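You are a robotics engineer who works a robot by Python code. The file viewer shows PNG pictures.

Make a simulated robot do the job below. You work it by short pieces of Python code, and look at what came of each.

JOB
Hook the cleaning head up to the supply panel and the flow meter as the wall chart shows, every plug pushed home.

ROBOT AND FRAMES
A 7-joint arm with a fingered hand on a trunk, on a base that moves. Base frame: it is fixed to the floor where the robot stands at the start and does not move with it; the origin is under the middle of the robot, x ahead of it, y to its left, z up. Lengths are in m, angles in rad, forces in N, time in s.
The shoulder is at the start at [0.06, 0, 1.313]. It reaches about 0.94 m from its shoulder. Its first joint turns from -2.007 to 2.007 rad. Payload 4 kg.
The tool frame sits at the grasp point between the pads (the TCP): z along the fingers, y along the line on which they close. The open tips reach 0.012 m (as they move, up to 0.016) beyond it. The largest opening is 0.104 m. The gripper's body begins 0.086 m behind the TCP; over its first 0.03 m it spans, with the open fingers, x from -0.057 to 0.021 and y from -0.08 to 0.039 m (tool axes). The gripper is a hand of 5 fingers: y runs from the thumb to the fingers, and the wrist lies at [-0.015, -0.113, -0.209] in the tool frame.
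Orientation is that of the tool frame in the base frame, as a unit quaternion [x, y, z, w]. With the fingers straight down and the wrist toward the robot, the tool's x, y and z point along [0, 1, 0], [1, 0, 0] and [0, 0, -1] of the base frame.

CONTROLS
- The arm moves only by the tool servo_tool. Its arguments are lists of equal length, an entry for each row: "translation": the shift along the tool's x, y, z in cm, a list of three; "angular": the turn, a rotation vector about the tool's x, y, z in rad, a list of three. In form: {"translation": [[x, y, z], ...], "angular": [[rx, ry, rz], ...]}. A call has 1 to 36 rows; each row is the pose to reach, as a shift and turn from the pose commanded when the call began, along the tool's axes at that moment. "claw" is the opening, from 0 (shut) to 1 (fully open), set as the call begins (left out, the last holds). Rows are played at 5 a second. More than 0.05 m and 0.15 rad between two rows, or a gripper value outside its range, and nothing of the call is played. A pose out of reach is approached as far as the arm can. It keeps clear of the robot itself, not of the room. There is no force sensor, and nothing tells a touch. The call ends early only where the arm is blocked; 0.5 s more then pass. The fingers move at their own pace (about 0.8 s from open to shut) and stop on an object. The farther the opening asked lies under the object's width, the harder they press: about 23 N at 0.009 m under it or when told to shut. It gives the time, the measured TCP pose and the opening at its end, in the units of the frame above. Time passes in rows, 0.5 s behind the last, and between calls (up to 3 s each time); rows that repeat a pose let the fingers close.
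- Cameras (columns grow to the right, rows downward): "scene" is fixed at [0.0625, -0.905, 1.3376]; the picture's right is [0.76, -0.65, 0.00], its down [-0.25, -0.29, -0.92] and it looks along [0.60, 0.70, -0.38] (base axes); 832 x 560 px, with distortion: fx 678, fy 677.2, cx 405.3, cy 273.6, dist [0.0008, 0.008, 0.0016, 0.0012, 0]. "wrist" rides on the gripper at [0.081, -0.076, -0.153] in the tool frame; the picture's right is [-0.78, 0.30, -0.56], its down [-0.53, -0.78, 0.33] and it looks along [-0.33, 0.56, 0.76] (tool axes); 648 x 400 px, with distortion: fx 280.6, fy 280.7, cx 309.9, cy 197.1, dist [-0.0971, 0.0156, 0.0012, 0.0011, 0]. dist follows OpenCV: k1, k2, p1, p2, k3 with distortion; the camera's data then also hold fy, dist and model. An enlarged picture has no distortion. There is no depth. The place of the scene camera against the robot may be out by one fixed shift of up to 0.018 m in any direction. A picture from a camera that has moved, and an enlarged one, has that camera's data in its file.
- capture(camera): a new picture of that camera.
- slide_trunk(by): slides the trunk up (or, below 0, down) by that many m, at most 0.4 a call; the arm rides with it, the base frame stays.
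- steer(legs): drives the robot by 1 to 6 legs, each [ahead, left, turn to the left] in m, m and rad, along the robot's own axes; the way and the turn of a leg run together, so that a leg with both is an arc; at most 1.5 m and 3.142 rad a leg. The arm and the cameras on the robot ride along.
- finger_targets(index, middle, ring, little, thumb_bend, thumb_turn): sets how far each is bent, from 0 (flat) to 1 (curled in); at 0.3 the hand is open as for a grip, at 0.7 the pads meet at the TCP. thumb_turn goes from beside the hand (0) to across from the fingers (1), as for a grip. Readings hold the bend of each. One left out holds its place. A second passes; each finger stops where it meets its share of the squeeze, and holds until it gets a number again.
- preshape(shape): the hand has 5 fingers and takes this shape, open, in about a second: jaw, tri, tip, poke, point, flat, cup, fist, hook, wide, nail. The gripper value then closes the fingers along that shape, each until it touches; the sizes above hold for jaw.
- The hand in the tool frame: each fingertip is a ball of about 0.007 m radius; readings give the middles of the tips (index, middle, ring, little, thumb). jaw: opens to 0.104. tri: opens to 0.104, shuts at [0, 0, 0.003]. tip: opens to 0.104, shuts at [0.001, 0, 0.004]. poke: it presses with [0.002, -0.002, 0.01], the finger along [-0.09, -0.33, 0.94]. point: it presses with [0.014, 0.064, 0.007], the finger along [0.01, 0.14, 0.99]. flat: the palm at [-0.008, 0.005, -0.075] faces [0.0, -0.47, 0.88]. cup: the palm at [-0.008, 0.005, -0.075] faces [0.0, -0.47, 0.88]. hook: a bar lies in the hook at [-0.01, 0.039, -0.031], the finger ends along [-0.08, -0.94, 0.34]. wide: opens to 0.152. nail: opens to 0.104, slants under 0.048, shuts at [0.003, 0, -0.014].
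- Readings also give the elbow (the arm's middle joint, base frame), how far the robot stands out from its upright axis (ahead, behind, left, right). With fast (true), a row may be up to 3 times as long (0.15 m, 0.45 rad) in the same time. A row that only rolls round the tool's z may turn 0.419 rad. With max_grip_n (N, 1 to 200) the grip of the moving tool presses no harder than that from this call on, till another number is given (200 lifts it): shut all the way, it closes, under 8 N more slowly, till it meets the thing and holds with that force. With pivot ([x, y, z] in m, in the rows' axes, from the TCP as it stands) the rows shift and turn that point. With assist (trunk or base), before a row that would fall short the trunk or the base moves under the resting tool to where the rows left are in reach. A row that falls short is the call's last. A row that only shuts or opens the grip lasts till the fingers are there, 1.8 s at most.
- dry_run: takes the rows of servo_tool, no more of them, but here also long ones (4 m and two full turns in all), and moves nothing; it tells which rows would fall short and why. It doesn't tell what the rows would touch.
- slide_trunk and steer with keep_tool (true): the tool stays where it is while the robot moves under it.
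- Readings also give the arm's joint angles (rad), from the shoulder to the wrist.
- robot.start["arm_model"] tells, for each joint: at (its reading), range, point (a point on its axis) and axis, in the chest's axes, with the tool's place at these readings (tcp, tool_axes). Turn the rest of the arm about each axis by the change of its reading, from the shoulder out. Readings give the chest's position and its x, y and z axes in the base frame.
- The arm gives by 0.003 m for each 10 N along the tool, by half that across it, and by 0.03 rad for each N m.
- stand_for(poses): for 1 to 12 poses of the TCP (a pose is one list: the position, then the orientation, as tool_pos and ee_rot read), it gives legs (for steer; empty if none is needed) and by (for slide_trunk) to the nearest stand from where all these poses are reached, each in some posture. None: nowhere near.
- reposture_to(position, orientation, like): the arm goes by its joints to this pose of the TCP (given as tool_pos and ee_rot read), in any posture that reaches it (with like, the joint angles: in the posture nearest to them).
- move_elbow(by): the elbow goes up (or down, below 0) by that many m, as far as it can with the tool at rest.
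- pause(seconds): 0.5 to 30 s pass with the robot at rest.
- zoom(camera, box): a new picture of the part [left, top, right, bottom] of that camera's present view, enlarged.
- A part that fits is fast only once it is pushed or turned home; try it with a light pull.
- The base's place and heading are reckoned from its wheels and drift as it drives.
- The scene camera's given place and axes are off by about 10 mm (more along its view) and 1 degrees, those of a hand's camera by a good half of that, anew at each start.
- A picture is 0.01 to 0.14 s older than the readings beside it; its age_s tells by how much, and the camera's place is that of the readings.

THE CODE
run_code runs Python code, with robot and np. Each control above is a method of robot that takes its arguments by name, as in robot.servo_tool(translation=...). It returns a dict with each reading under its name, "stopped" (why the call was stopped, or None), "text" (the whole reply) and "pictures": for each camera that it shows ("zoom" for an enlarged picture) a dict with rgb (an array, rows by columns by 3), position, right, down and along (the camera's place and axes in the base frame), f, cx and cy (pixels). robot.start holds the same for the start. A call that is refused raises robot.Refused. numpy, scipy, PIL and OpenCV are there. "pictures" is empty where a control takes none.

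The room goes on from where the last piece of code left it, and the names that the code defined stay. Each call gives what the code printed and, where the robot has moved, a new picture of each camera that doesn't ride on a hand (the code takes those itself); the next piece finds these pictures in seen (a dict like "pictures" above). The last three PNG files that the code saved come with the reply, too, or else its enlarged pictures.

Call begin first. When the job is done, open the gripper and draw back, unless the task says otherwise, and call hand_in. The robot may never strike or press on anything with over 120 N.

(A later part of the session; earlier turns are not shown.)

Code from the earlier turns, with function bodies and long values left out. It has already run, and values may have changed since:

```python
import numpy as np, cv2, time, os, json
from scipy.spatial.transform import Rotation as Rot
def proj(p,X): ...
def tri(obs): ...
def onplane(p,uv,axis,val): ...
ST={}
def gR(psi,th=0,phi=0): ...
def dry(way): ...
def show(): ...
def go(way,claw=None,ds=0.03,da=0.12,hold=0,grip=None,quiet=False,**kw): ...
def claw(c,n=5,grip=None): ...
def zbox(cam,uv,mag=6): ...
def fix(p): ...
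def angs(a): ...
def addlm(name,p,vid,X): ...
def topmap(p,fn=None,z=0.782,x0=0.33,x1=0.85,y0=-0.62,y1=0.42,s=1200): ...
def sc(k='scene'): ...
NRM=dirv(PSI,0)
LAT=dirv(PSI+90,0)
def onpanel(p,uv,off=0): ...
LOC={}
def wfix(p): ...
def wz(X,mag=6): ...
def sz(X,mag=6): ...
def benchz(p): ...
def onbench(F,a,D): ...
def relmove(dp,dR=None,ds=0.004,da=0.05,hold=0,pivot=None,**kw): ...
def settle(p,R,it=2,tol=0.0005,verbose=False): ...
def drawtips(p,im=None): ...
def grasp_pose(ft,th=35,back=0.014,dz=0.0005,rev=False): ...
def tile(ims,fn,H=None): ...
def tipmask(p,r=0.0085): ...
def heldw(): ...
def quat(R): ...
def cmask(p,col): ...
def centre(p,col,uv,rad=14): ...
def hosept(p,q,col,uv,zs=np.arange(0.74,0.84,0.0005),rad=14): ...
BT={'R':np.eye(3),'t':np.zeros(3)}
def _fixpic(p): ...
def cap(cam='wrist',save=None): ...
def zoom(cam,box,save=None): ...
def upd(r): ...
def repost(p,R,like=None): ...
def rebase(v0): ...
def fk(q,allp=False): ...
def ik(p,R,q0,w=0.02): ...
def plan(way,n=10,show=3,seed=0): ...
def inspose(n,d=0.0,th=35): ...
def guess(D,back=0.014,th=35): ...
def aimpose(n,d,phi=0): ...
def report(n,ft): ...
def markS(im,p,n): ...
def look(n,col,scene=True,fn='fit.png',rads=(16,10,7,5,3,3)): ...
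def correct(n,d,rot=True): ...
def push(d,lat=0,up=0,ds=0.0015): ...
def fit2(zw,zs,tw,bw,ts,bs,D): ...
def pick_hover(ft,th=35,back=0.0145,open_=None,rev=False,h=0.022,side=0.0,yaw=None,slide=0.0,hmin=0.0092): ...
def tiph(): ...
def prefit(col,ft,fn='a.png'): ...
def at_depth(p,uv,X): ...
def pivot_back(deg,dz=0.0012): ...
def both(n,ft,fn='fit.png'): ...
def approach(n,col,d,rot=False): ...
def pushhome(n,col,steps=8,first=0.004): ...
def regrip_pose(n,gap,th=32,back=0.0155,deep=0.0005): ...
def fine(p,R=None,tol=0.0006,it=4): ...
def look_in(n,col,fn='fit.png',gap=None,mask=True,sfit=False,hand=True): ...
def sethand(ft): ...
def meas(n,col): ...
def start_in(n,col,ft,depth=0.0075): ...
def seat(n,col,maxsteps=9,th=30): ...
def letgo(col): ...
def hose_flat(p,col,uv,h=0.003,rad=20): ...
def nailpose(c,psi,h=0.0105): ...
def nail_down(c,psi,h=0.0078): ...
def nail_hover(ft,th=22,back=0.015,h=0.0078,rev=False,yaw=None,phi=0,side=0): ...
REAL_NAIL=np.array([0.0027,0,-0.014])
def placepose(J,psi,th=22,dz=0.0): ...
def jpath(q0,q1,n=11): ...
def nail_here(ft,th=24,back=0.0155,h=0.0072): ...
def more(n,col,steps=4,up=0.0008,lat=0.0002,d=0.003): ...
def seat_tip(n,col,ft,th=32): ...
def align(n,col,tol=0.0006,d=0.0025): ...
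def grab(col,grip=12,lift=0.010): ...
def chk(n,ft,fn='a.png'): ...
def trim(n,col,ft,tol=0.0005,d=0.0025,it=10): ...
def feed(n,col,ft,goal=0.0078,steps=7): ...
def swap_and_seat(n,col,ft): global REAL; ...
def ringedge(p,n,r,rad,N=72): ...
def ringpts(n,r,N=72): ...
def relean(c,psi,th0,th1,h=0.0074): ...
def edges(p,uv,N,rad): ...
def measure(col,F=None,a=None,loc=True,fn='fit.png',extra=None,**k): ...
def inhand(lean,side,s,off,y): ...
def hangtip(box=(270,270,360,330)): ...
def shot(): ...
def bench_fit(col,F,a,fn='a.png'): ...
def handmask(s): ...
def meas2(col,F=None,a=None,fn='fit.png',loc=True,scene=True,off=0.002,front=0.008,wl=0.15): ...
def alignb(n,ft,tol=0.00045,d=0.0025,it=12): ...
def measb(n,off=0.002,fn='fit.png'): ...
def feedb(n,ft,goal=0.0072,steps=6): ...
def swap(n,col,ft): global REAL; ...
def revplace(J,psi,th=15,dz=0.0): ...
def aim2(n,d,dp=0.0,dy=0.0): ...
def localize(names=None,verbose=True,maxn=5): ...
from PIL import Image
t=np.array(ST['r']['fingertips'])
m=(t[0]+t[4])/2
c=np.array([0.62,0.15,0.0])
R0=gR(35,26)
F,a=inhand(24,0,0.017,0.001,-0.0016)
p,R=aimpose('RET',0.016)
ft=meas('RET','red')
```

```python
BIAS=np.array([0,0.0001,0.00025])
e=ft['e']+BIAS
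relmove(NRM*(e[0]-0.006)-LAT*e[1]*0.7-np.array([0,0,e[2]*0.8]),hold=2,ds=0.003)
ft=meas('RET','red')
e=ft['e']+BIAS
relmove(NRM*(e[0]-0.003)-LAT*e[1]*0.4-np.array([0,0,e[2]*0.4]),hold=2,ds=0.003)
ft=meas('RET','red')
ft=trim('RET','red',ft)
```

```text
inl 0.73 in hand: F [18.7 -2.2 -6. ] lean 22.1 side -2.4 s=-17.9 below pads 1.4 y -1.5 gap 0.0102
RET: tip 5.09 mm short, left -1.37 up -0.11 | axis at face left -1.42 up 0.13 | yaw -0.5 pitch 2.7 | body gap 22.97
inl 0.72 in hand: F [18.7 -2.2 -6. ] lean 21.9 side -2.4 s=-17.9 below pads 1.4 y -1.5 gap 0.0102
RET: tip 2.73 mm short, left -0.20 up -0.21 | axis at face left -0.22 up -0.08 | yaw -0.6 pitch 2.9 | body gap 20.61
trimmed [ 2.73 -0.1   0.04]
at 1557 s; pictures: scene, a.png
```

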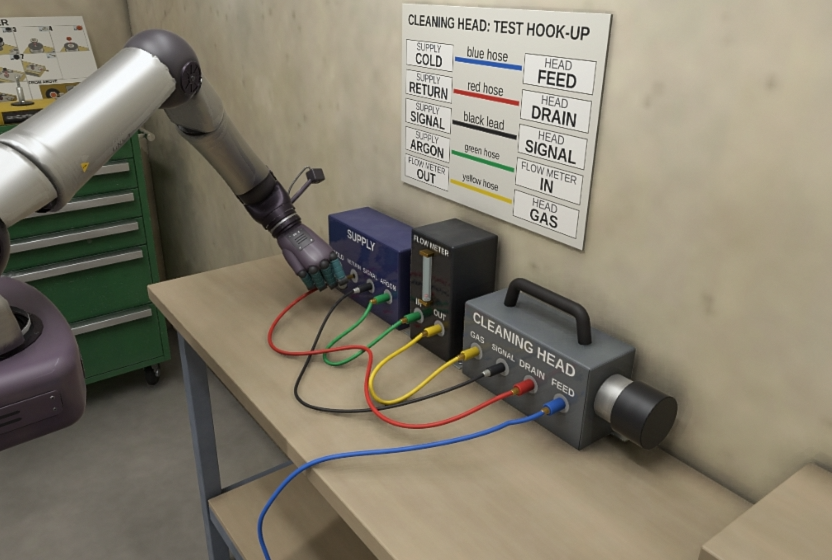

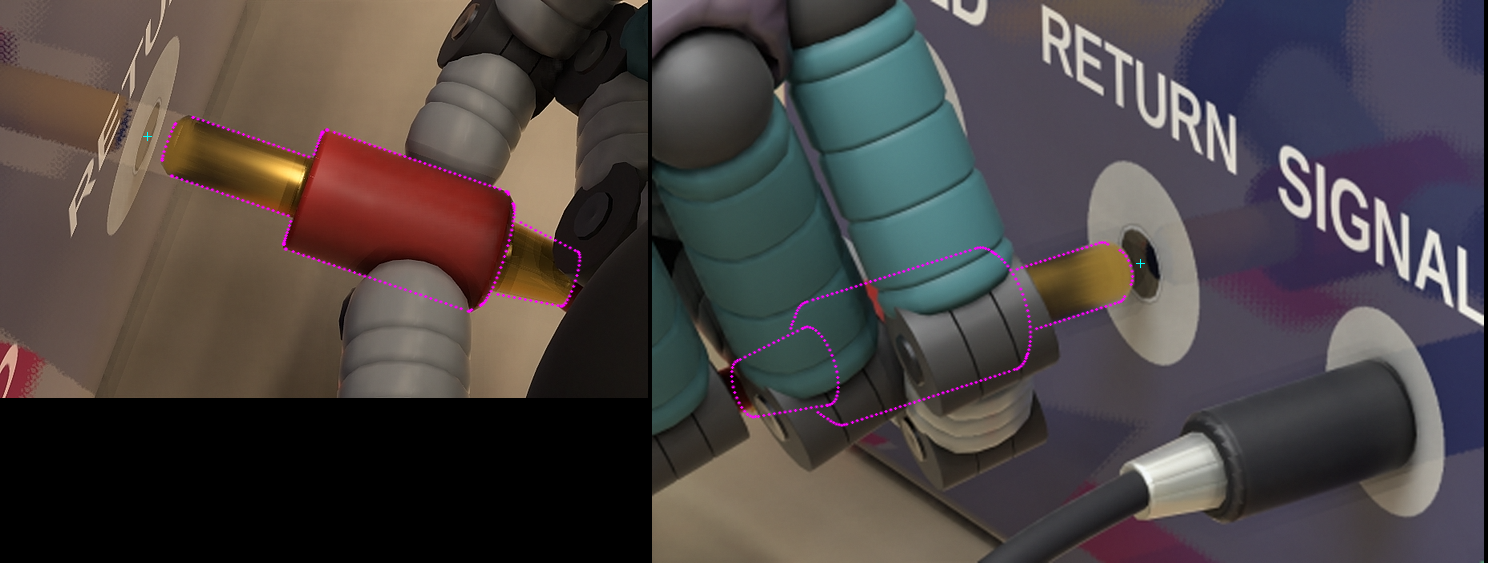

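```python
ft=feed('RET','red',ft,goal=0.0105,steps=8)
```

```text
inl 0.73 in hand: F [18.5 -2.1 -5.5] lean 23.1 side -2.2 s=-17.9 below pads 1.6 y -1.4 gap 0.0102
RET: tip -2.96 mm short, left -0.56 up -0.58 | axis at face left -0.52 up -0.67 | yaw -0.7 pitch 1.7 | body gap 14.93
   depth 3.0 lag 0.0
inl 0.69 in hand: F [18.2 -2.5 -5.4] lean 23.7 side -3.5 s=-17.8 below pads 1.7 y -1.4 gap 0.0098
RET: tip -4.50 mm short, left -0.14 up -0.38 | axis at face left -0.19 up -0.47 | yaw 0.6 pitch 1.1 | body gap 13.40
   depth 4.5 lag 1.0
inl 0.68 in hand: F [18.1 -2.1 -5.9] lean 23.4 side -2.4 s=-17.4 below pads 1.3 y -1.3 gap 0.0093
RET: tip -5.92 mm short, left -0.34 up -0.86 | axis at face left -0.28 up -1.02 | yaw -0.5 pitch 1.5 | body gap 11.97
   depth 5.9 lag 2.1
inl 0.68 in hand: F [18.2 -2.2 -5.4] lean 23.7 side -3.4 s=-17.7 below pads 1.6 y -1.2 gap 0.0085
RET: tip -8.46 mm short, left -0.00 up -0.10 | axis at face left -0.06 up -0.25 | yaw 0.4 pitch 1.1 | body gap 9.43
   depth 8.5 lag 2.0
inl 0.62 in hand: F [18.3 -2.1 -5.3] lean 23.6 side -3.3 s=-17.9 below pads 1.7 y -1.1 gap 0.0084
RET: tip -10.86 mm short, left 0.23 up 0.24 | axis at face left 0.16 up 0.03 | yaw 0.3 pitch 1.1 | body gap 7.03
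   depth 10.9 lag 2.1
at 1563 s; pictures: scene, a.png
```

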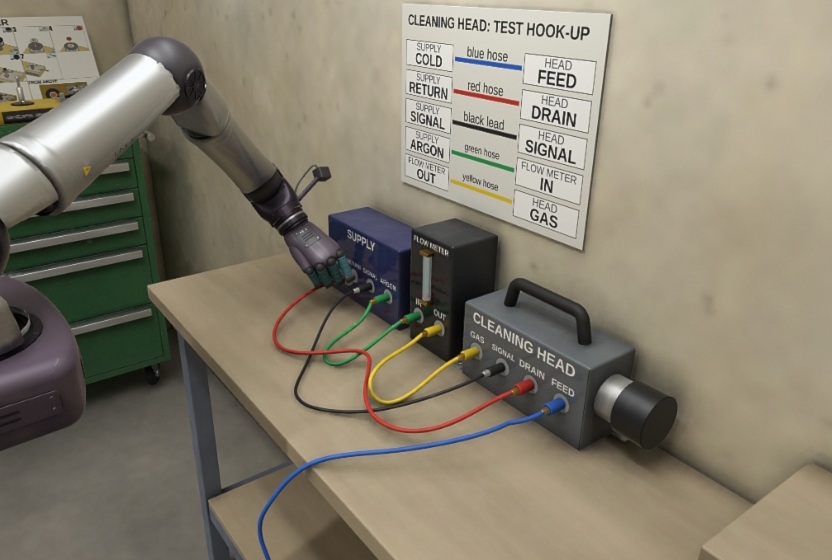

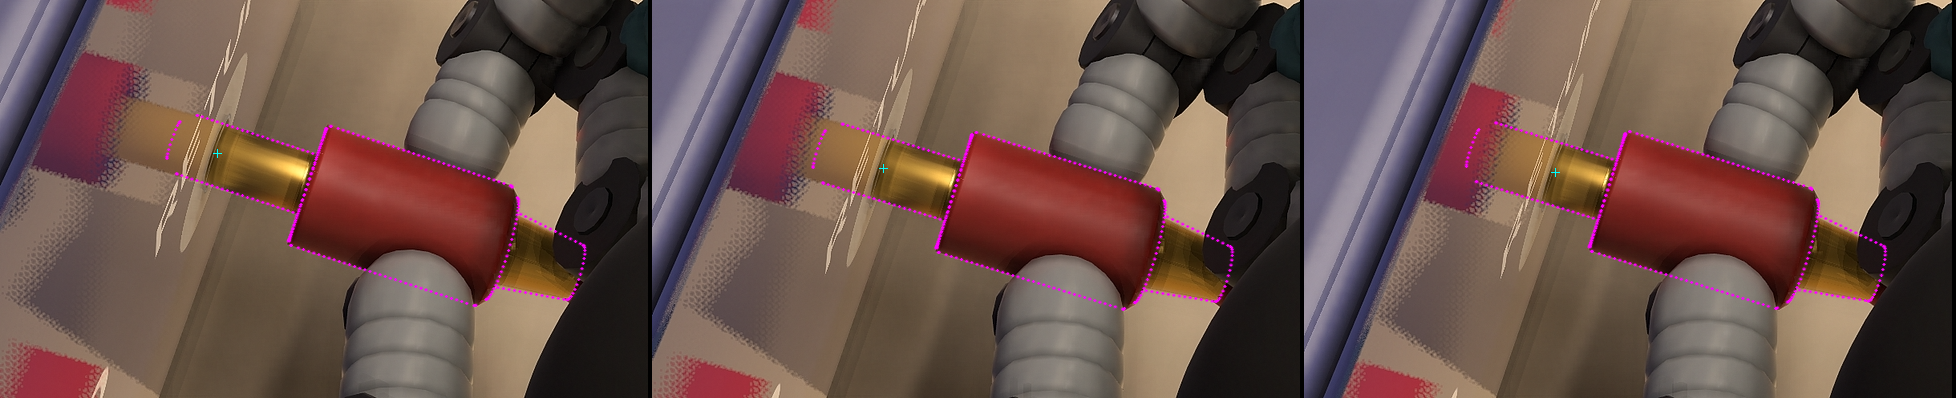

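```python
ft=swap('RET','red',ft)
```

```text
gap 0.0249 tips [[0.0029, 0.0197, -0.0141], [-0.0084, -0.0042, -0.0482], [0.0012, -0.0193, -0.0149]] p [0.7114 0.0405 0.821 ]
gap 0.0243 tips [[-0.0002, 0.0188, 0.0037], [-0.0091, -0.0039, -0.0473], [0.0001, -0.0194, 0.0035]] p [0.6678 0.0445 0.8867]
RET: tip -10.98 mm short, left -0.12 up 0.22 | axis at face left 0.19 up -0.32 | yaw -1.6 pitch 2.8 | body gap 6.89
   inl 0.96 tool depth -63.5 left -0.1 up 53.1 tips [[-0.0002, 0.0188, 0.0037], [0.0001, -0.0194, 0.0035]]
at 1572 s; pictures: scene, fit.png
```

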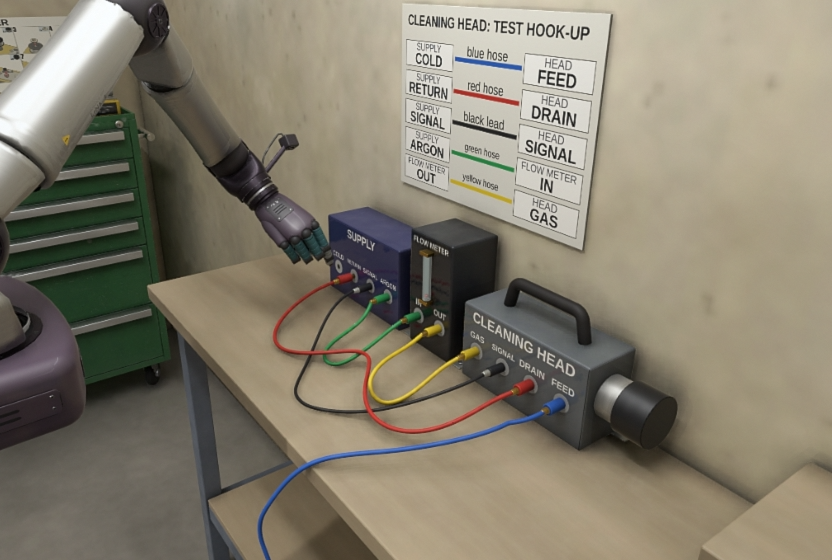

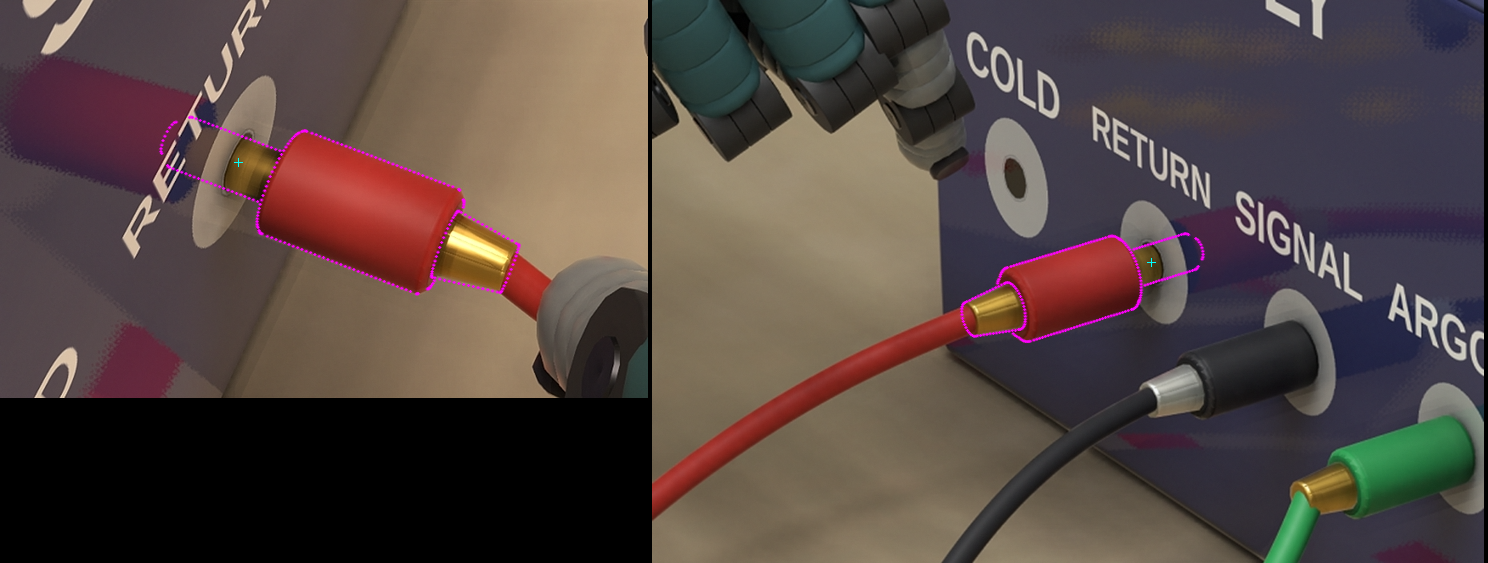

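```python
ft=seat_tip('RET','red',ft)
```

```text
gap 0.0243 tips [[-0.0002, 0.0188, 0.0037], [-0.0091, -0.0039, -0.0473], [0.0001, -0.0194, 0.0035]] p [0.6919 0.0413 0.8374]
in hand: F [25.7 -1.9 20.7] lean 29.2 side 1.1 s=-30.4 below pads 1.1 y -2.5 gap 0.0243
RET: tip -11.05 mm short, left -0.02 up 0.37 | axis at face left 0.23 up -0.25 | yaw -1.3 pitch 3.2 | body gap 6.82
   inl 0.98 tool depth -39.6 left -1.3 up 3.1 tips [[-0.0002, 0.0188, 0.0037], [0.0001, -0.0194, 0.0035]]
fine err [-0.3 -0.1 -0.1]
gap 0.0048 tips [[0.0006, 0.0089, 0.0049], [-0.0094, -0.0014, -0.0594], [-0.0007, -0.0075, 0.0017]] p [0.6923 0.0422 0.837 ]
in hand: F [27.8  0.6 20.8] lean 29.9 side 0.7 s=-32.3 below pads -0.2 y 0.1 gap 0.0048
RET: tip -13.44 mm short, left 0.12 up 0.48 | axis at face left 0.25 up -0.10 | yaw -0.6 pitch 2.4 | body gap 4.44
   inl 0.87 tool depth -39.0 left 0.7 up 2.4 tips [[0.0006, 0.0089, 0.0049], [-0.0007, -0.0075, 0.0017]]
in hand: F [27.4  0.7 21.5] lean 30.3 side 0.8 s=-32.3 below pads 0.4 y 0.2 gap 0.0038
RET: tip -13.37 mm short, left 0.11 up 0.49 | axis at face left 0.26 up 0.03 | yaw -0.6 pitch 2.0 | body gap 4.52
   inl 0.75 tool depth -39.2 left 0.9 up 3.4 tips [[0.0058, 0.0084, 0.0037], [0.0023, -0.007, 0.003]]
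in hand: F [27.5  0.  21.7] lean 29.5 side -0.2 s=-32.5 below pads 1.0 y 0.1 gap 0.0023
RET: tip -14.45 mm short, left 0.14 up 0.53 | axis at face left 0.09 up -0.16 | yaw 0.2 pitch 2.7 | body gap 3.42
   inl 0.84 tool depth -38.3 left 0.1 up 3.4 tips [[0.0021, 0.0075, 0.0039], [-0.0009, -0.0081, 0.0024]]
in hand: F [26.7  0.4 21.5] lean 29.3 side 0.1 s=-31.6 below pads 1.3 y 0.3 gap 0.0017
RET: tip -14.48 mm short, left 0.12 up 0.50 | axis at face left 0.15 up -0.22 | yaw -0.1 pitch 2.8 | body gap 3.40
   inl 0.83 tool depth -37.4 left 0.6 up 3.6 tips [[0.0013, 0.0074, 0.0033], [-0.0009, -0.0081, 0.0024]]
in hand: F [26.4  0.6 21.4] lean 29.3 side 0.3 s=-31.4 below pads 1.4 y 0.4 gap 0.0017
RET: tip -14.47 mm short, left 0.11 up 0.52 | axis at face left 0.20 up -0.17 | yaw -0.4 pitch 2.7 | body gap 3.41
   inl 0.81 tool depth -37.1 left 0.8 up 3.9 tips [[0.0013, 0.0074, 0.0033], [-0.0009, -0.0081, 0.0024]]
in hand: F [26.1  0.6 21. ] lean 29.3 side 0.4 s=-30.9 below pads 1.1 y 0.4 gap 0.0017
RET: tip -15.42 mm short, left 0.07 up 0.53 | axis at face left 0.22 up -0.15 | yaw -0.6 pitch 2.5 | body gap 2.46
   inl 0.82 tool depth -35.7 left 1.0 up 3.8 tips [[0.0013, 0.0074, 0.0033], [-0.0025, -0.0077, 0.0033]]
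in hand: F [26.1  0.7 20.7] lean 28.9 side 0.5 s=-30.8 below pads 1.0 y 0.4 gap 0.0017
RET: tip -18.14 mm short, left 0.09 up 0.65 | axis at face left 0.32 up -0.21 | yaw -0.7 pitch 2.7 | body gap -0.26
   inl 0.82 tool depth -32.8 left 1.1 up 3.7 tips [[0.0013, 0.0074, 0.0033], [-0.0025, -0.0077, 0.0033]]
cmd [15.   1.8  1. ] moved [6.3 0.2 0.3]
at 1587 s; pictures: scene, a.png
```

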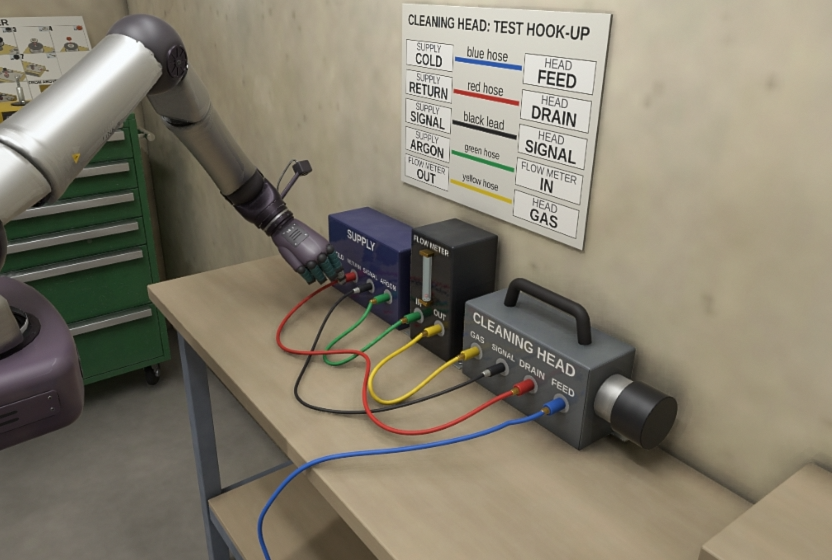

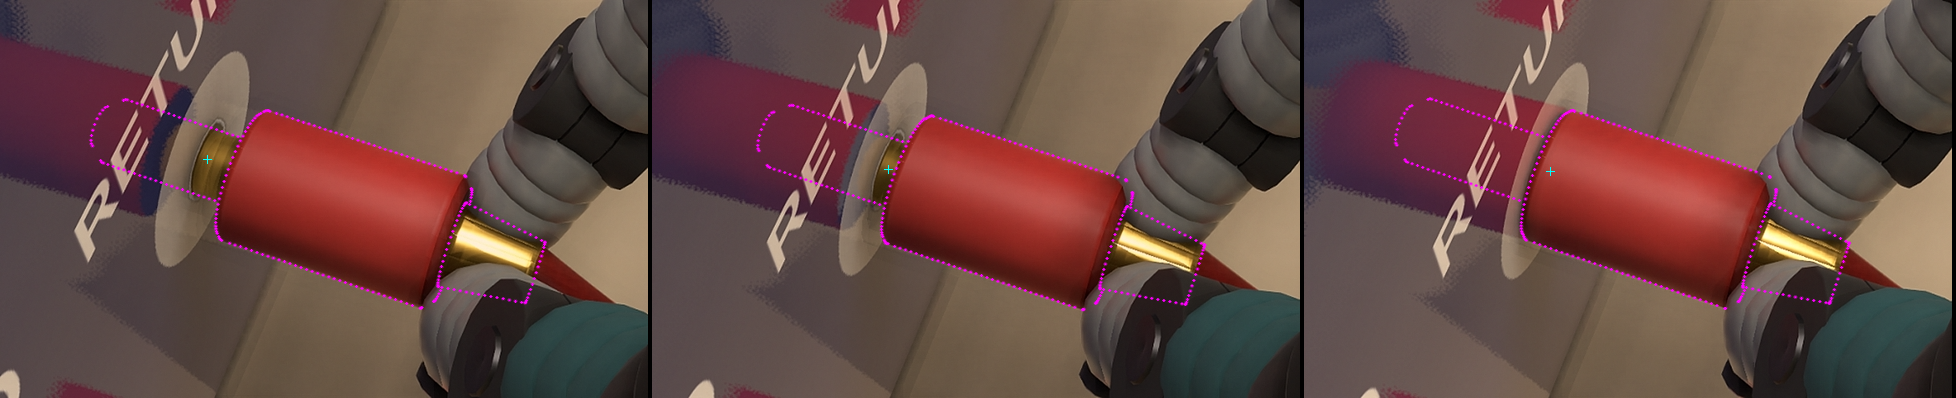

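```python
ft=more('RET','red',steps=1,up=0.001,lat=0.0,d=0.0012)
letgo('red')
relmove(-NRM*0.02+[0,0,0.015],ds=0.01,hold=2)
ft=look_in('RET','red',gap=0,mask=False,hand=False,sfit=True,fn='a.png')
show()
print({k:ST['r'][k] for k in ST['r'] if k not in ('text','pictures')})
```

```text
in hand: F [25.7  0.7 21.1] lean 29.7 side 0.5 s=-30.7 below pads 1.2 y 0.4 gap 0.0017
RET: tip -18.23 mm short, left 0.04 up 0.42 | axis at face left 0.28 up -0.18 | yaw -0.7 pitch 1.9 | body gap -0.34
   inl 0.81 tool depth -32.7 left 1.1 up 4.4 tips [[0.0013, 0.0074, 0.0033], [-0.0015, -0.009, 0.0021]]
lag 9.0
gap 0.0237 tips [[-0.0004, 0.0205, 0.0039], [-0.0082, -0.0039, -0.0469], [0.0002, -0.0201, 0.0033]] p [0.6986 0.0442 0.8369]
RET: tip -18.29 mm short, left -0.06 up 0.12 | axis at face left 0.11 up -0.29 | yaw -0.5 pitch 1.3 | body gap -0.40
   inl 0.97 tool depth -61.3 left 0.3 up 58.1 tips [[-0.0004, 0.0205, 0.0039], [0.0002, -0.0201, 0.0033]]
p [0.6707 0.0437 0.8928] gap 0.0237 q [-0.517, 0.965, 0.154, 1.367, 2.073, -1.187, -0.08] elbow [0.3554, -0.0043, 1.3025]
{'stopped': None, 'clock': 1593.4, 'tool_pos': [0.6682, 0.0457, 0.8928], 'ee_rot': [0.96, -0.032, 0.277, 0.006], 'finger_gap': 0.0237, 'shape': 'tip', 'bend': [0.59, 0.93, 0.95, 0.97, 0.61, 1.0], 'fingertips': [[-0.0004, 0.0205, 0.0039], [-0.0082, -0.0039, -0.0469], [-0.0254, -0.0067, -0.0547], [-0.0368, -0.0076, -0.0622], [0.0002, -0.0201, 0.0033]], 'joint angles': [-0.517, 0.965, 0.154, 1.367, 2.073, -1.187, -0.08], 'elbow': [0.3554, -0.0043, 1.3025], "joints allow a turn about the tool's z of": [3.665, -6.283], 'trunk travel left (down, up)': [-0.683, 0.307], 'robot x, y, heading': [0.0484, -0.1469, -0.0], 'stands out': [0.636, 0.276, 0.372, 0.276], 'chest position': [0.0486, -0.1445, 1.1039], 'chest axes': [[1.0, -0.0015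, -0.0017], [0.0015, 1.0, -0.0017], [0.0017, 0.0017, 1.0]]}
at 1593 s; pictures: scene, a.png
```

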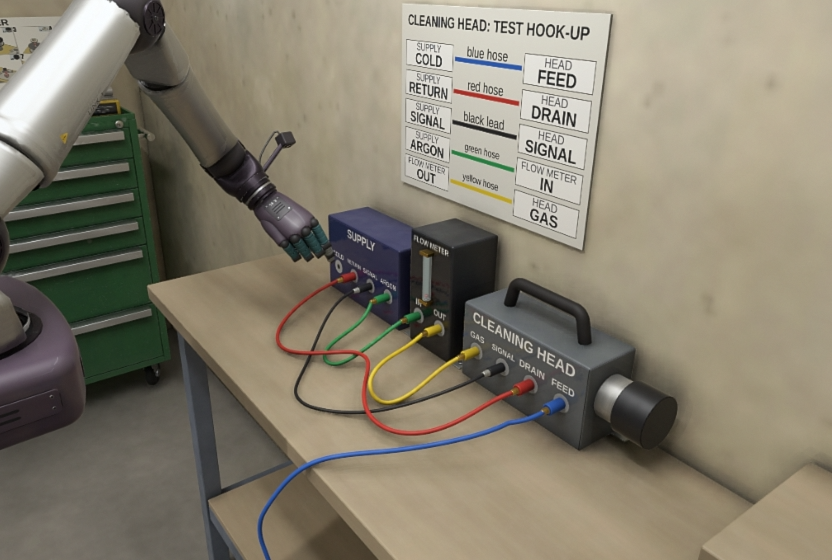

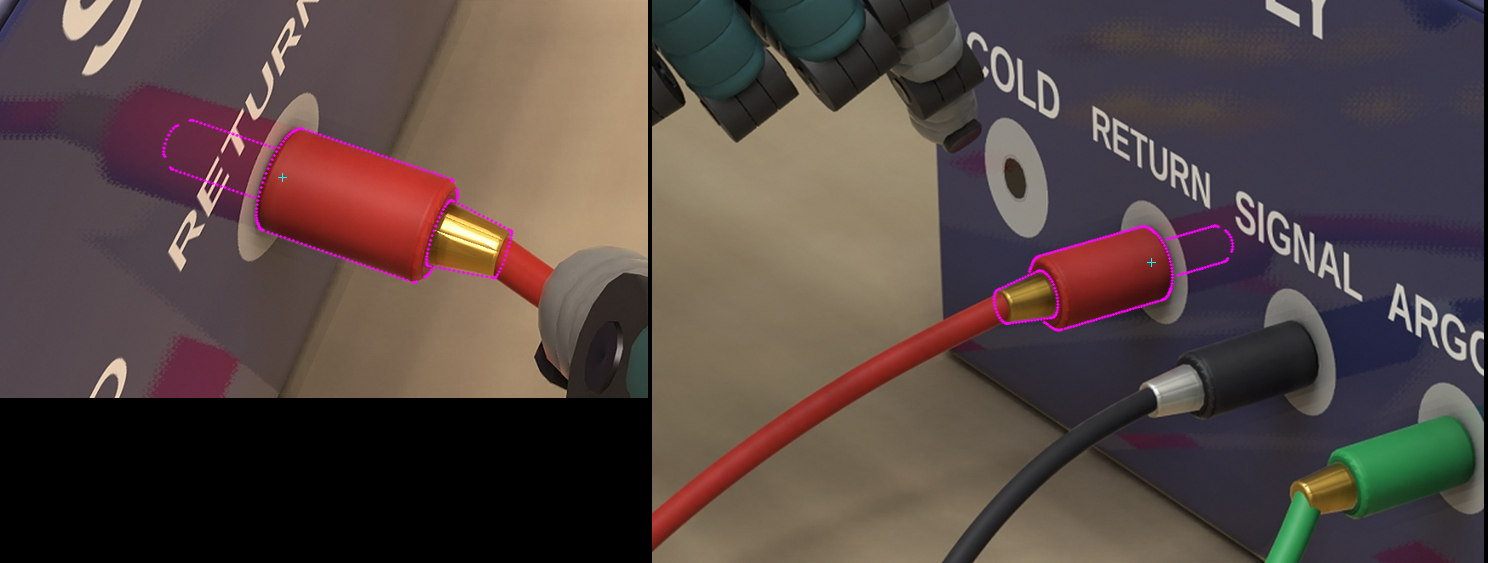

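```python
print(BT)
way=[([0.58,0.0,0.96],gR(10,20)),([0.48,-0.25,0.96],gR(60,10)),([0.42,-0.38,0.95],gR(80,5))]
print(dry(way)['text'][:200])
go(way,ds=0.025,da=0.1,hold=2);show()
w=fix(cap('wrist'));Image.fromarray(w['rgb']).resize((1296,800)).save('a.png');print(w['position'])
```

```text
{'R': array([[ 1.    ,  0.0003, -0.    ],
       [-0.0003,  1.    , -0.    ],
       [ 0.    ,  0.    ,  1.    ]]), 't': array([ 0.0024, -0.0018,  0.    ])}
every row is in reach
fingertips at the last pose, as now bent (base frame): [[0.438, -0.38, 0.947], [0.412, -0.388, 0.997], [0.406, -0.405, 1.003], [0.403, -0.417, 1.009], [0.399, -0.373, 0.948]]
at [ 0.4216 -0.3769  0.9509] err mm [-1.6 -3.1 -0.9] rot deg [ 0.36 -0.05 -0.24] gap 0.0237
p [ 0.4216 -0.3769  0.9509] gap 0.0237 q [1.813, 0.525, 1.077, 2.21, 0.077, 0.197, -0.785] elbow [0.0662, -0.3166, 1.4078]
[ 0.3608 -0.2989  1.1113]
at 1599 s; pictures: scene, a.png
```

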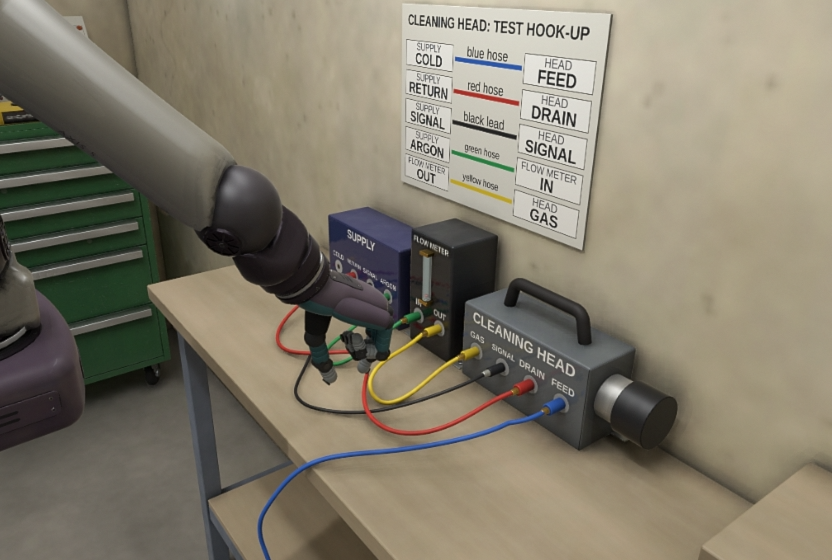

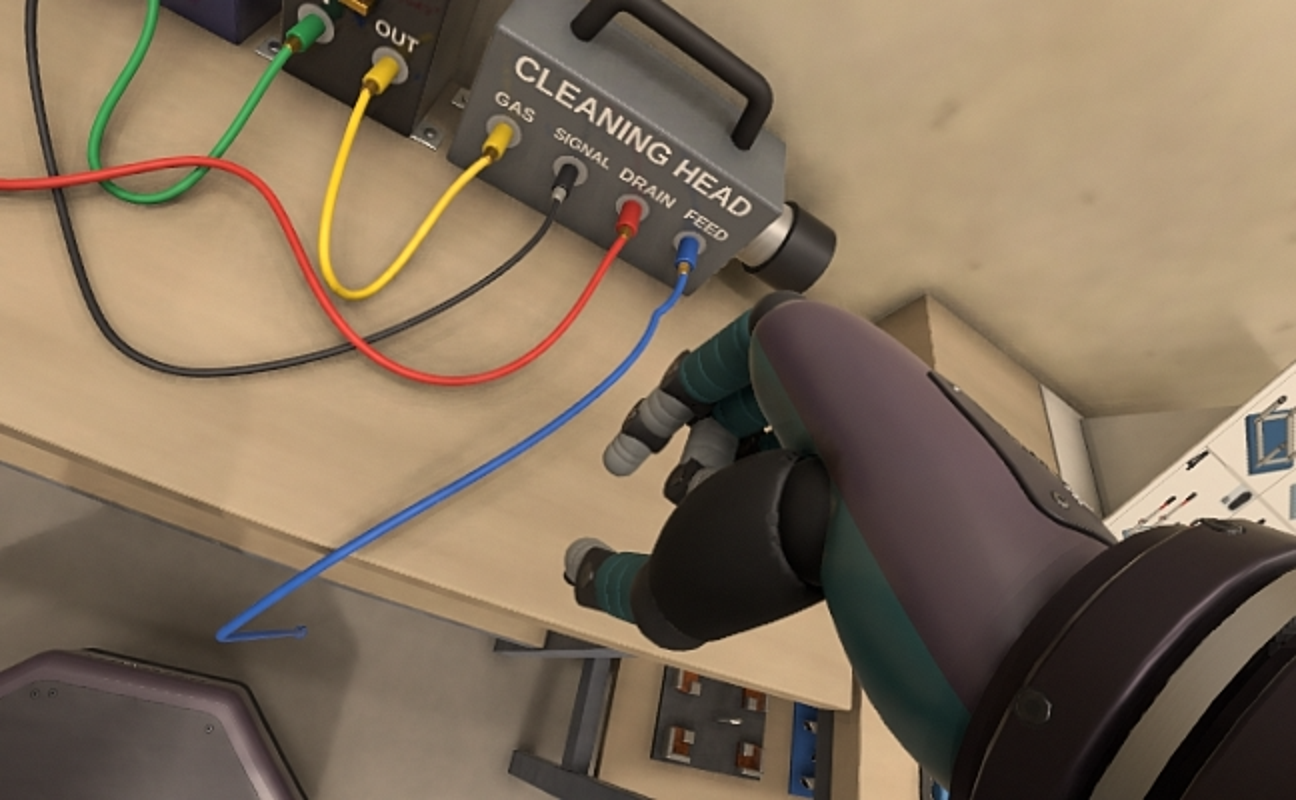

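```python
z1=fix(zoom('wrist',zbox('wrist',(140,316),6)))
way=[([0.46,-0.10,0.95],gR(70,5)),([0.43,0.0,0.93],gR(60,0))]
print(dry(way)['text'][:100])
go(way,ds=0.025,da=0.1,hold=2);show()
w=fix(cap('wrist'));print(w['position'])
X=onplane(fix(dict(z1)),(400,200),2,0.22);print(X)
z2=fix(zoom('wrist',zbox('wrist',proj(w,X),4)))
tile([z1['rgb'],z2['rgb']],'b.png')
Image.fromarray(w['rgb']).resize((1296,800)).save('a.png')
```

```text
every row is in reach
fingertips at the last pose, as now bent (base frame): [[0.445, -0.01, 0.927],
at [ 0.4286 -0.0022  0.9308] err mm [ 1.4  2.2 -0.8] rot deg [ 0.01 -0.26  0.11] gap 0.0237
p [ 0.4286 -0.0022  0.9308] gap 0.0237 q [-0.08, 0.375, 0.714, 2.292, 1.826, -0.887, -0.822] elbow [0.233, -0.1376, 1.4307]
[0.4055 0.103  1.0866]
[ 0.3827 -0.3035  0.22  ]
at 1604 s; pictures: scene, b.png, a.png
```

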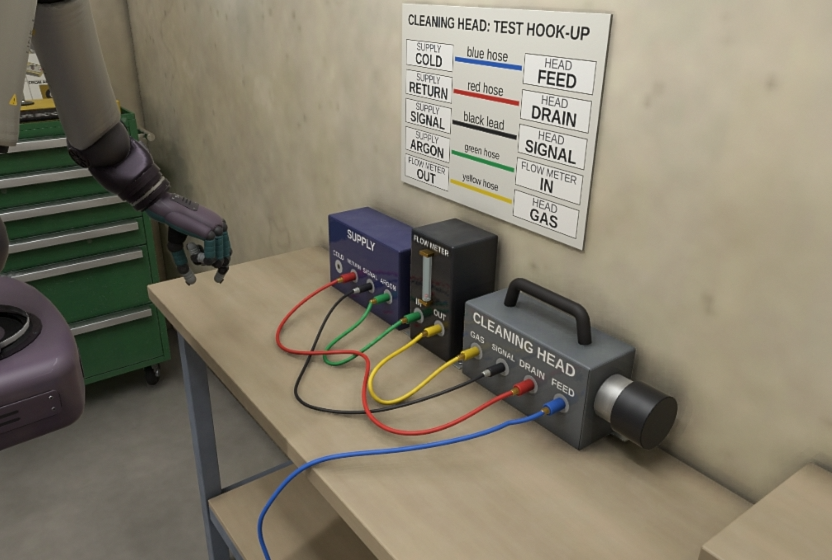

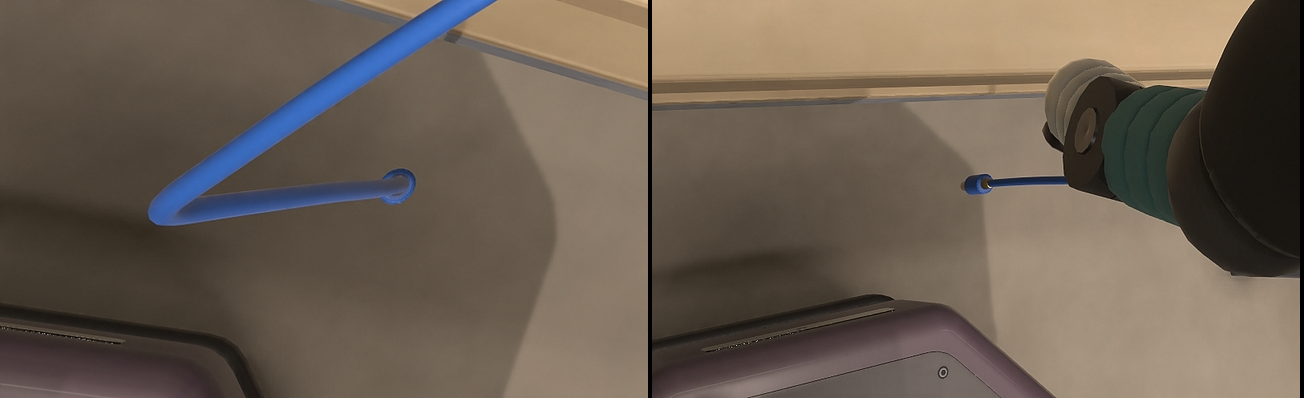

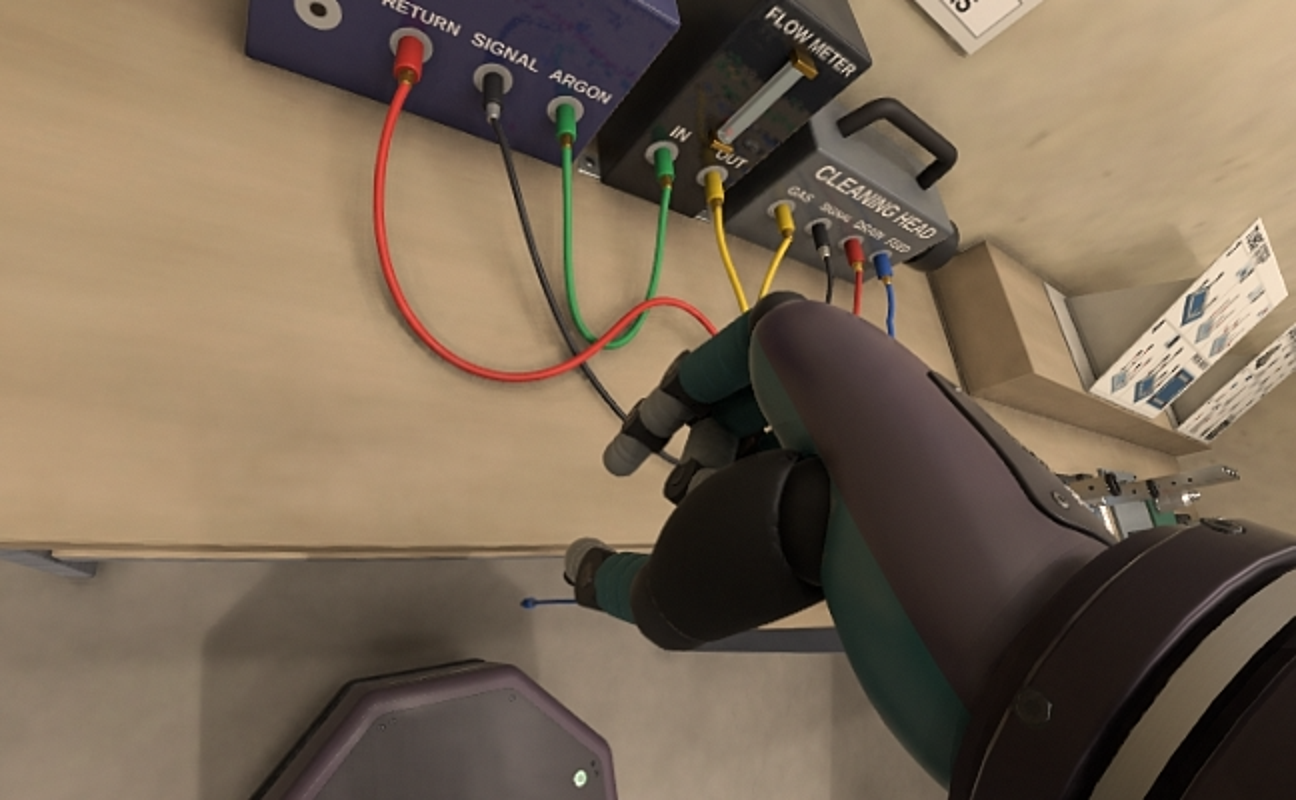

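```python
B1,e=tri([(z1,(399,186)),(z2,(330,184))]);print(B1,e)
al=np.array([-0.33,0.56,0.76]);al/=np.linalg.norm(al)
def lookR(d,roll):
    d=np.array(d,float);d/=np.linalg.norm(d)
    R0=Rot.align_vectors([d],[al])[0].as_matrix()
    return Rot.from_rotvec(d*roll).as_matrix()@R0
q0=np.array(ST['r']['joint angles'])
for P in ([0.40,0.30,1.05],[0.35,0.35,1.1]):
  for roll in np.arange(0,6.28,0.5):
    R=lookR([-0.55,-0.25,-0.8],roll)
    ang=np.linalg.norm(Rot.from_matrix(R@ST['R'].T).as_rotvec())
    t=dry([(np.array(P),R)])['text']
    print(P,round(roll,1),round(ang,2),t[:60].replace('\n',' '))
```

```text
[ 0.3878 -0.3004  0.2227] [0.0008174103120688201, 0.0008174103120688344]
[0.4, 0.3, 1.05] 0.0 1.84 every row is in reach fingertips at the last pose, as now be
[0.4, 0.3, 1.05] 0.5 1.46 every row is in reach fingertips at the last pose, as now be
[0.4, 0.3, 1.05] 1.0 1.14 every row is in reach fingertips at the last pose, as now be
[0.4, 0.3, 1.05] 1.5 0.97 every row is in reach fingertips at the last pose, as now be
[0.4, 0.3, 1.05] 2.0 1.02 every row is in reach fingertips at the last pose, as now be
[0.4, 0.3, 1.05] 2.5 1.26 every row is in reach fingertips at the last pose, as now be
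[0.4, 0.3, 1.05] 3.0 1.62 would fall short: row 1 (row 1: joint 5, 6 at its end (1 is 
[0.4, 0.3, 1.05] 3.5 2.02 would fall short: row 1 (row 1: joint 5, 6 at its end (1 is 
[0.4, 0.3, 1.05] 4.0 2.45 would fall short: row 1 (row 1: joint 5, 6 at its end (1 is 
[0.4, 0.3, 1.05] 4.5 2.89 would fall short: row 1 (row 1: joint 5, 6 at its end (1 is 
[0.4, 0.3, 1.05] 5.0 2.95 would fall short: row 1 (row 1: joint 6, 7 at its end (1 is 
[0.4, 0.3, 1.05] 5.5 2.51 would fall short: row 1 (row 1: joint 6, 7 at its end (1 is 
[0.4, 0.3, 1.05] 6.0 2.08 would fall short: row 1 (row 1: joint 5, 6 at its end (1 is 
[0.35, 0.35, 1.1] 0.0 1.84 every row is in reach fingertips at the last pose, as now be
[0.35, 0.35, 1.1] 0.5 1.46 every row is in reach fingertips at the last pose, as now be
[0.35, 0.35, 1.1] 1.0 1.14 every row is in reach fingertips at the last pose, as now be
[0.35, 0.35, 1.1] 1.5 0.97 every row is in reach fingertips at the last pose, as now be
[0.35, 0.35, 1.1] 2.0 1.02 every row is in reach fingertips at the last pose, as now be
[0.35, 0.35, 1.1] 2.5 1.26 every row is in reach fingertips at the last pose, as now be
[0.35, 0.35, 1.1] 3.0 1.62 would fall short: row 1 (row 1: joint 5, 6 at its end (1 is 
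[0.35, 0.35, 1.1] 3.5 2.02 would fall short: row 1 (row 1: joint 5, 6 at its end (1 is 
[0.35, 0.35, 1.1] 4.0 2.45 would fall short: row 1 (row 1: joint 5, 6 at its end (1 is 
[0.35, 0.35, 1.1] 4.5 2.89 would fall short: row 1 (row 1: joint 5, 6 at its end (1 is 
[0.35, 0.35, 1.1] 5.0 2.95 would fall short: row 1 (row 1: joint 6, 7 at its end (1 is 
[0.35, 0.35, 1.1] 5.5 2.51 would fall short: row 1 (row 1: joint 6, 7 at its end (1 is 
[0.35, 0.35, 1.1] 6.0 2.08 would fall short: row 1 (row 1: joint 6 at its end (1 is at
at 1604 s; pictures: scene
```

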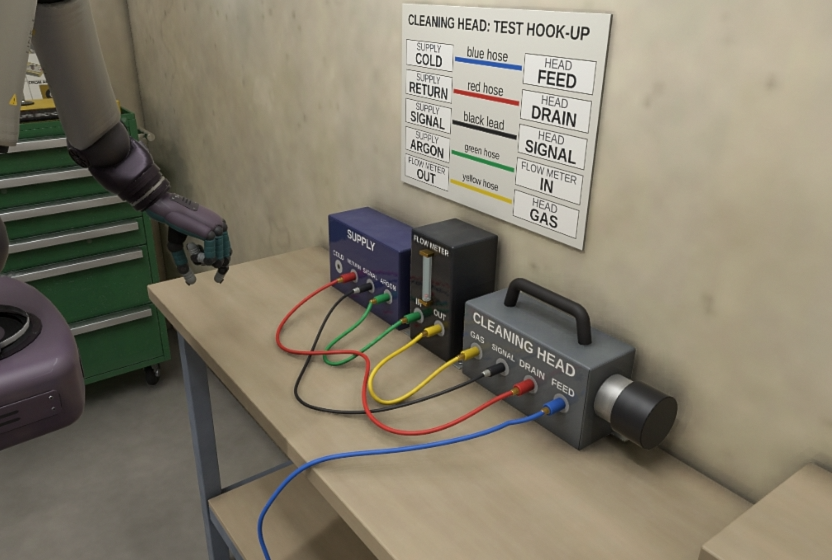

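```python
R=lookR([-0.6,-0.3,-0.75],1.3)
way=[([0.42,0.15,1.02],gR(40,0)),([0.35,0.32,1.08],R)]
print(dry(way)['text'][:100])
go(way,ds=0.03,da=0.12,hold=2);show()
w=fix(cap('wrist'));im=w['rgb'].copy()
for x in np.arange(-0.8,0.3,0.1):
    for y in np.arange(-0.6,0.3,0.1):
        X=np.array([x,y,0.0])
        if (X-w['position'])@w['along']>0.2:
            u=proj(w,X);cv2.circle(im,(int(u[0]),int(u[1])),1,(0,255,255) if x<-0.25 else (255,0,255),-1)
Image.fromarray(im).resize((1296,800)).save('a.png')
```

```text
every row is in reach
fingertips at the last pose, as now bent (base frame): [[0.351, 0.315, 1.062],
at [0.3506 0.3206 1.0803] err mm [-0.6 -0.6 -0.3] rot deg [-0.14  0.51  0.26] gap 0.0237
p [0.3506 0.3206 1.0803] gap 0.0237 q [-0.325, 1.079, 1.306, 1.07, 2.615, -1.709, -1.304] elbow [0.3981, -0.0471, 1.2712]
at 1608 s; pictures: scene, a.png
```

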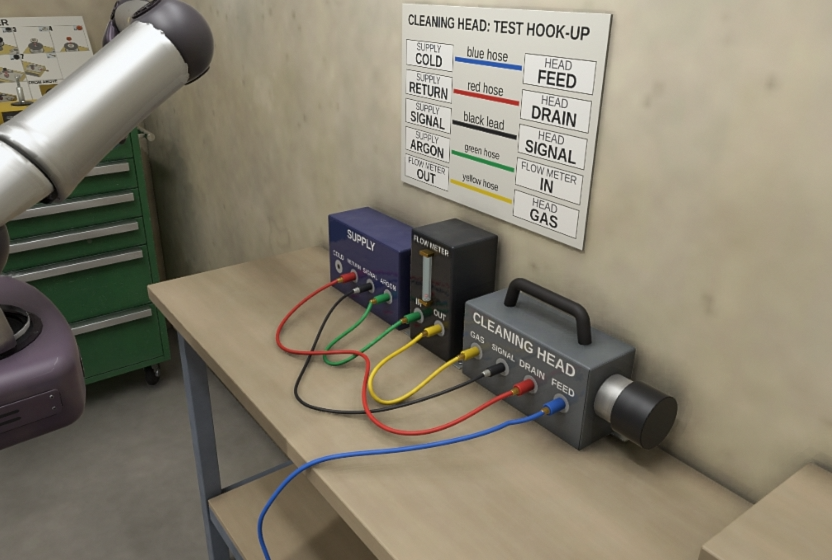

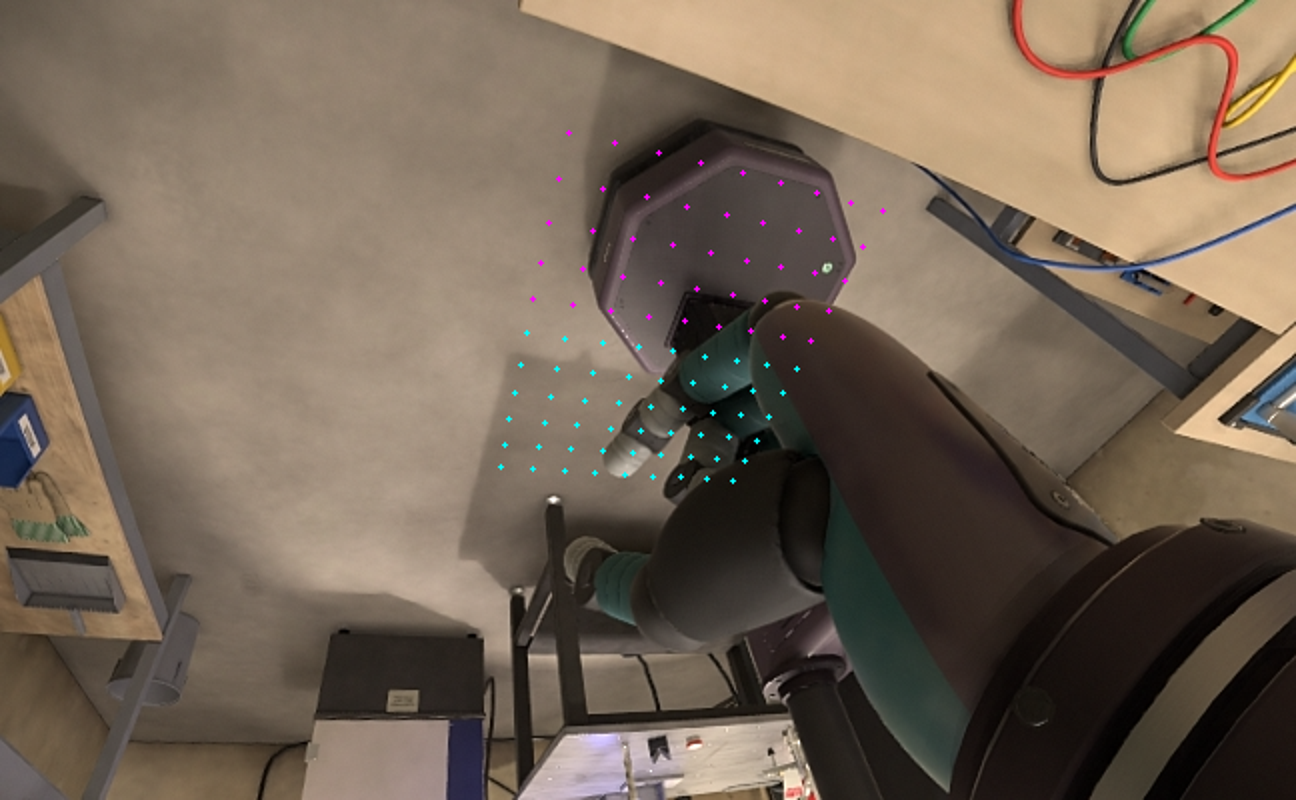

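```python
leg=onplane(w,(553/2,497/2),2,0.0);print('leg',leg)
top=onplane(w,(566/2,722/2),0,leg[0]);print('top',top)
print('edge',onplane(w,(790/2,712/2),2,top[2]))
print('side table',onplane(w,(935/2,205/2),2,0.0))
print('base top edge',onplane(w,(710/2,135/2),0,0.324))
for ps in (90,110,135,160,180):
    for th in (-65,):
        R=gR(ps,th);p=np.array([0.386,-0.30,0.212])-R@REAL_NAIL
        r=robot.stand_for(poses=[list(map(float,p))+list(map(float,quat(R)))])
        print(ps,th,np.round(p+R@[-0.015,-0.113,-0.209],3),np.round(p+R@[0.081,-0.076,-0.153],3),r['text'][:200])
```

```text
leg [-0.9273  0.0119  0.    ]
top [-0.9273  0.0388  0.7051]
edge [-1.0022 -0.633   0.7051]
side table [ 0.2486 -0.7363  0.    ]
base top edge [0.324  0.0311 0.3218]
90 -65 [ 0.273 -0.131  0.31 ] [ 0.31  -0.141  0.2  ] legs: [[-0.075, 0.0, 0.0]]
by: -0.3
110 -65 [ 0.222 -0.18   0.31 ] [ 0.26  -0.177  0.2  ] legs: [[-0.075, 0.0, 0.0]]
by: -0.4
135 -65 [ 0.186 -0.26   0.31 ] [ 0.22  -0.241  0.2  ] legs: [[-0.075, 0.075, 0.0]]
by: -0.4
160 -65 [ 0.188 -0.348  0.31 ] [ 0.211 -0.317  0.2  ] legs: [[-0.075, 0.0, 0.0]]
by: -0.4
180 -65 [ 0.217 -0.413  0.31 ] [ 0.227 -0.376  0.2  ] legs: []
by: -0.4
at 1608 s; pictures: scene
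```

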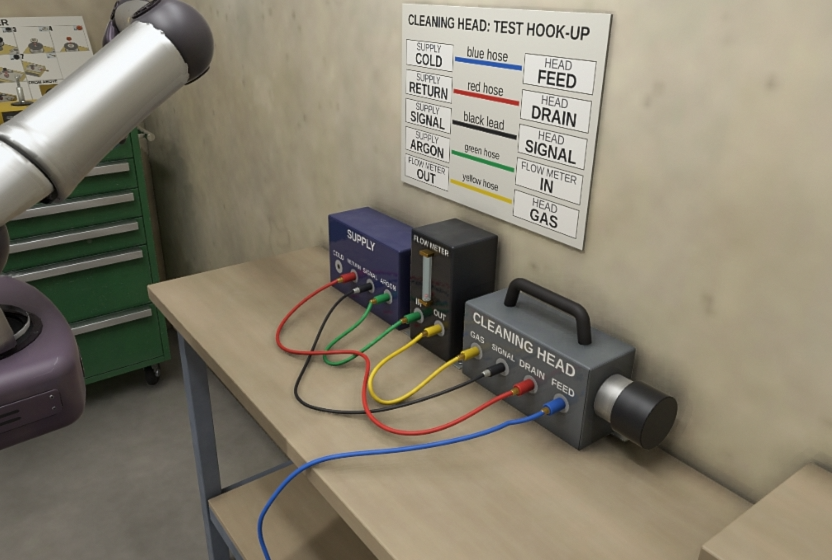

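```python
s=fix(cap('scene'))
print('shelf corner',onplane(s,(210,498),1,0.31),onplane(s,(210,498),1,0.28))
way=[([0.42,0.15,1.02],gR(40,0)),([0.50,0.0,1.0],gR(70,0))]
go(way,ds=0.03,da=0.12,hold=1);show()
r=upd(robot.steer(legs=[[-0.30,0,0]]));print(ST['r']['robot x, y, heading'],ST['r']['stopped']);show()
for ps in (140,160,180):
    way=[([0.25,-0.1,0.9],gR(110,-20)),([0.27,-0.30,0.75],gR(ps,-65))]
    print(ps,dry(way)['text'][:200])
```

```text
shelf corner [0.5079 0.31   0.2509] [0.4968 0.28   0.2778]
at [ 0.4967 -0.0002  0.9999] err mm [3.3 0.2 0.1] rot deg [ 0.2  -0.28 -0.61] gap 0.0237
p [ 0.4967 -0.0002  0.9999] gap 0.0237 q [0.424, 0.382, 1.129, 2.119, 1.873, -0.902, -1.312] elbow [0.2233, -0.1983, 1.4285]
[-0.2407, -0.1463, -0.0] None
p [0.2104 0.0005 0.9998] gap 0.0237 q [0.421, 0.382, 1.126, 2.119, 1.868, -0.904, -1.307] elbow [-0.0626, -0.201, 1.4289]
140 every row is in reach
fingertips at the last pose, as now bent (base frame): [[0.282, -0.284, 0.749], [0.233, -0.275, 0.777], [0.231, -0.277, 0.796], [0.23, -0.277, 0.81], [0.255, -0.314, 0.749]]
160 every row is in reach
fingertips at the last pose, as now bent (base frame): [[0.276, -0.28, 0.749], [0.228, -0.288, 0.777], [0.227, -0.29, 0.796], [0.225, -0.291, 0.81], [0.262, -0.317, 0.749]]
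180 every row is in reach
fingertips at the last pose, as now bent (base frame): [[0.27, -0.277, 0.749], [0.227, -0.301, 0.777], [0.227, -0.304, 0.796], [0.225, -0.305, 0.81], [0.269, -0.317, 0.749]]
at 1614 s; pictures: scene
```

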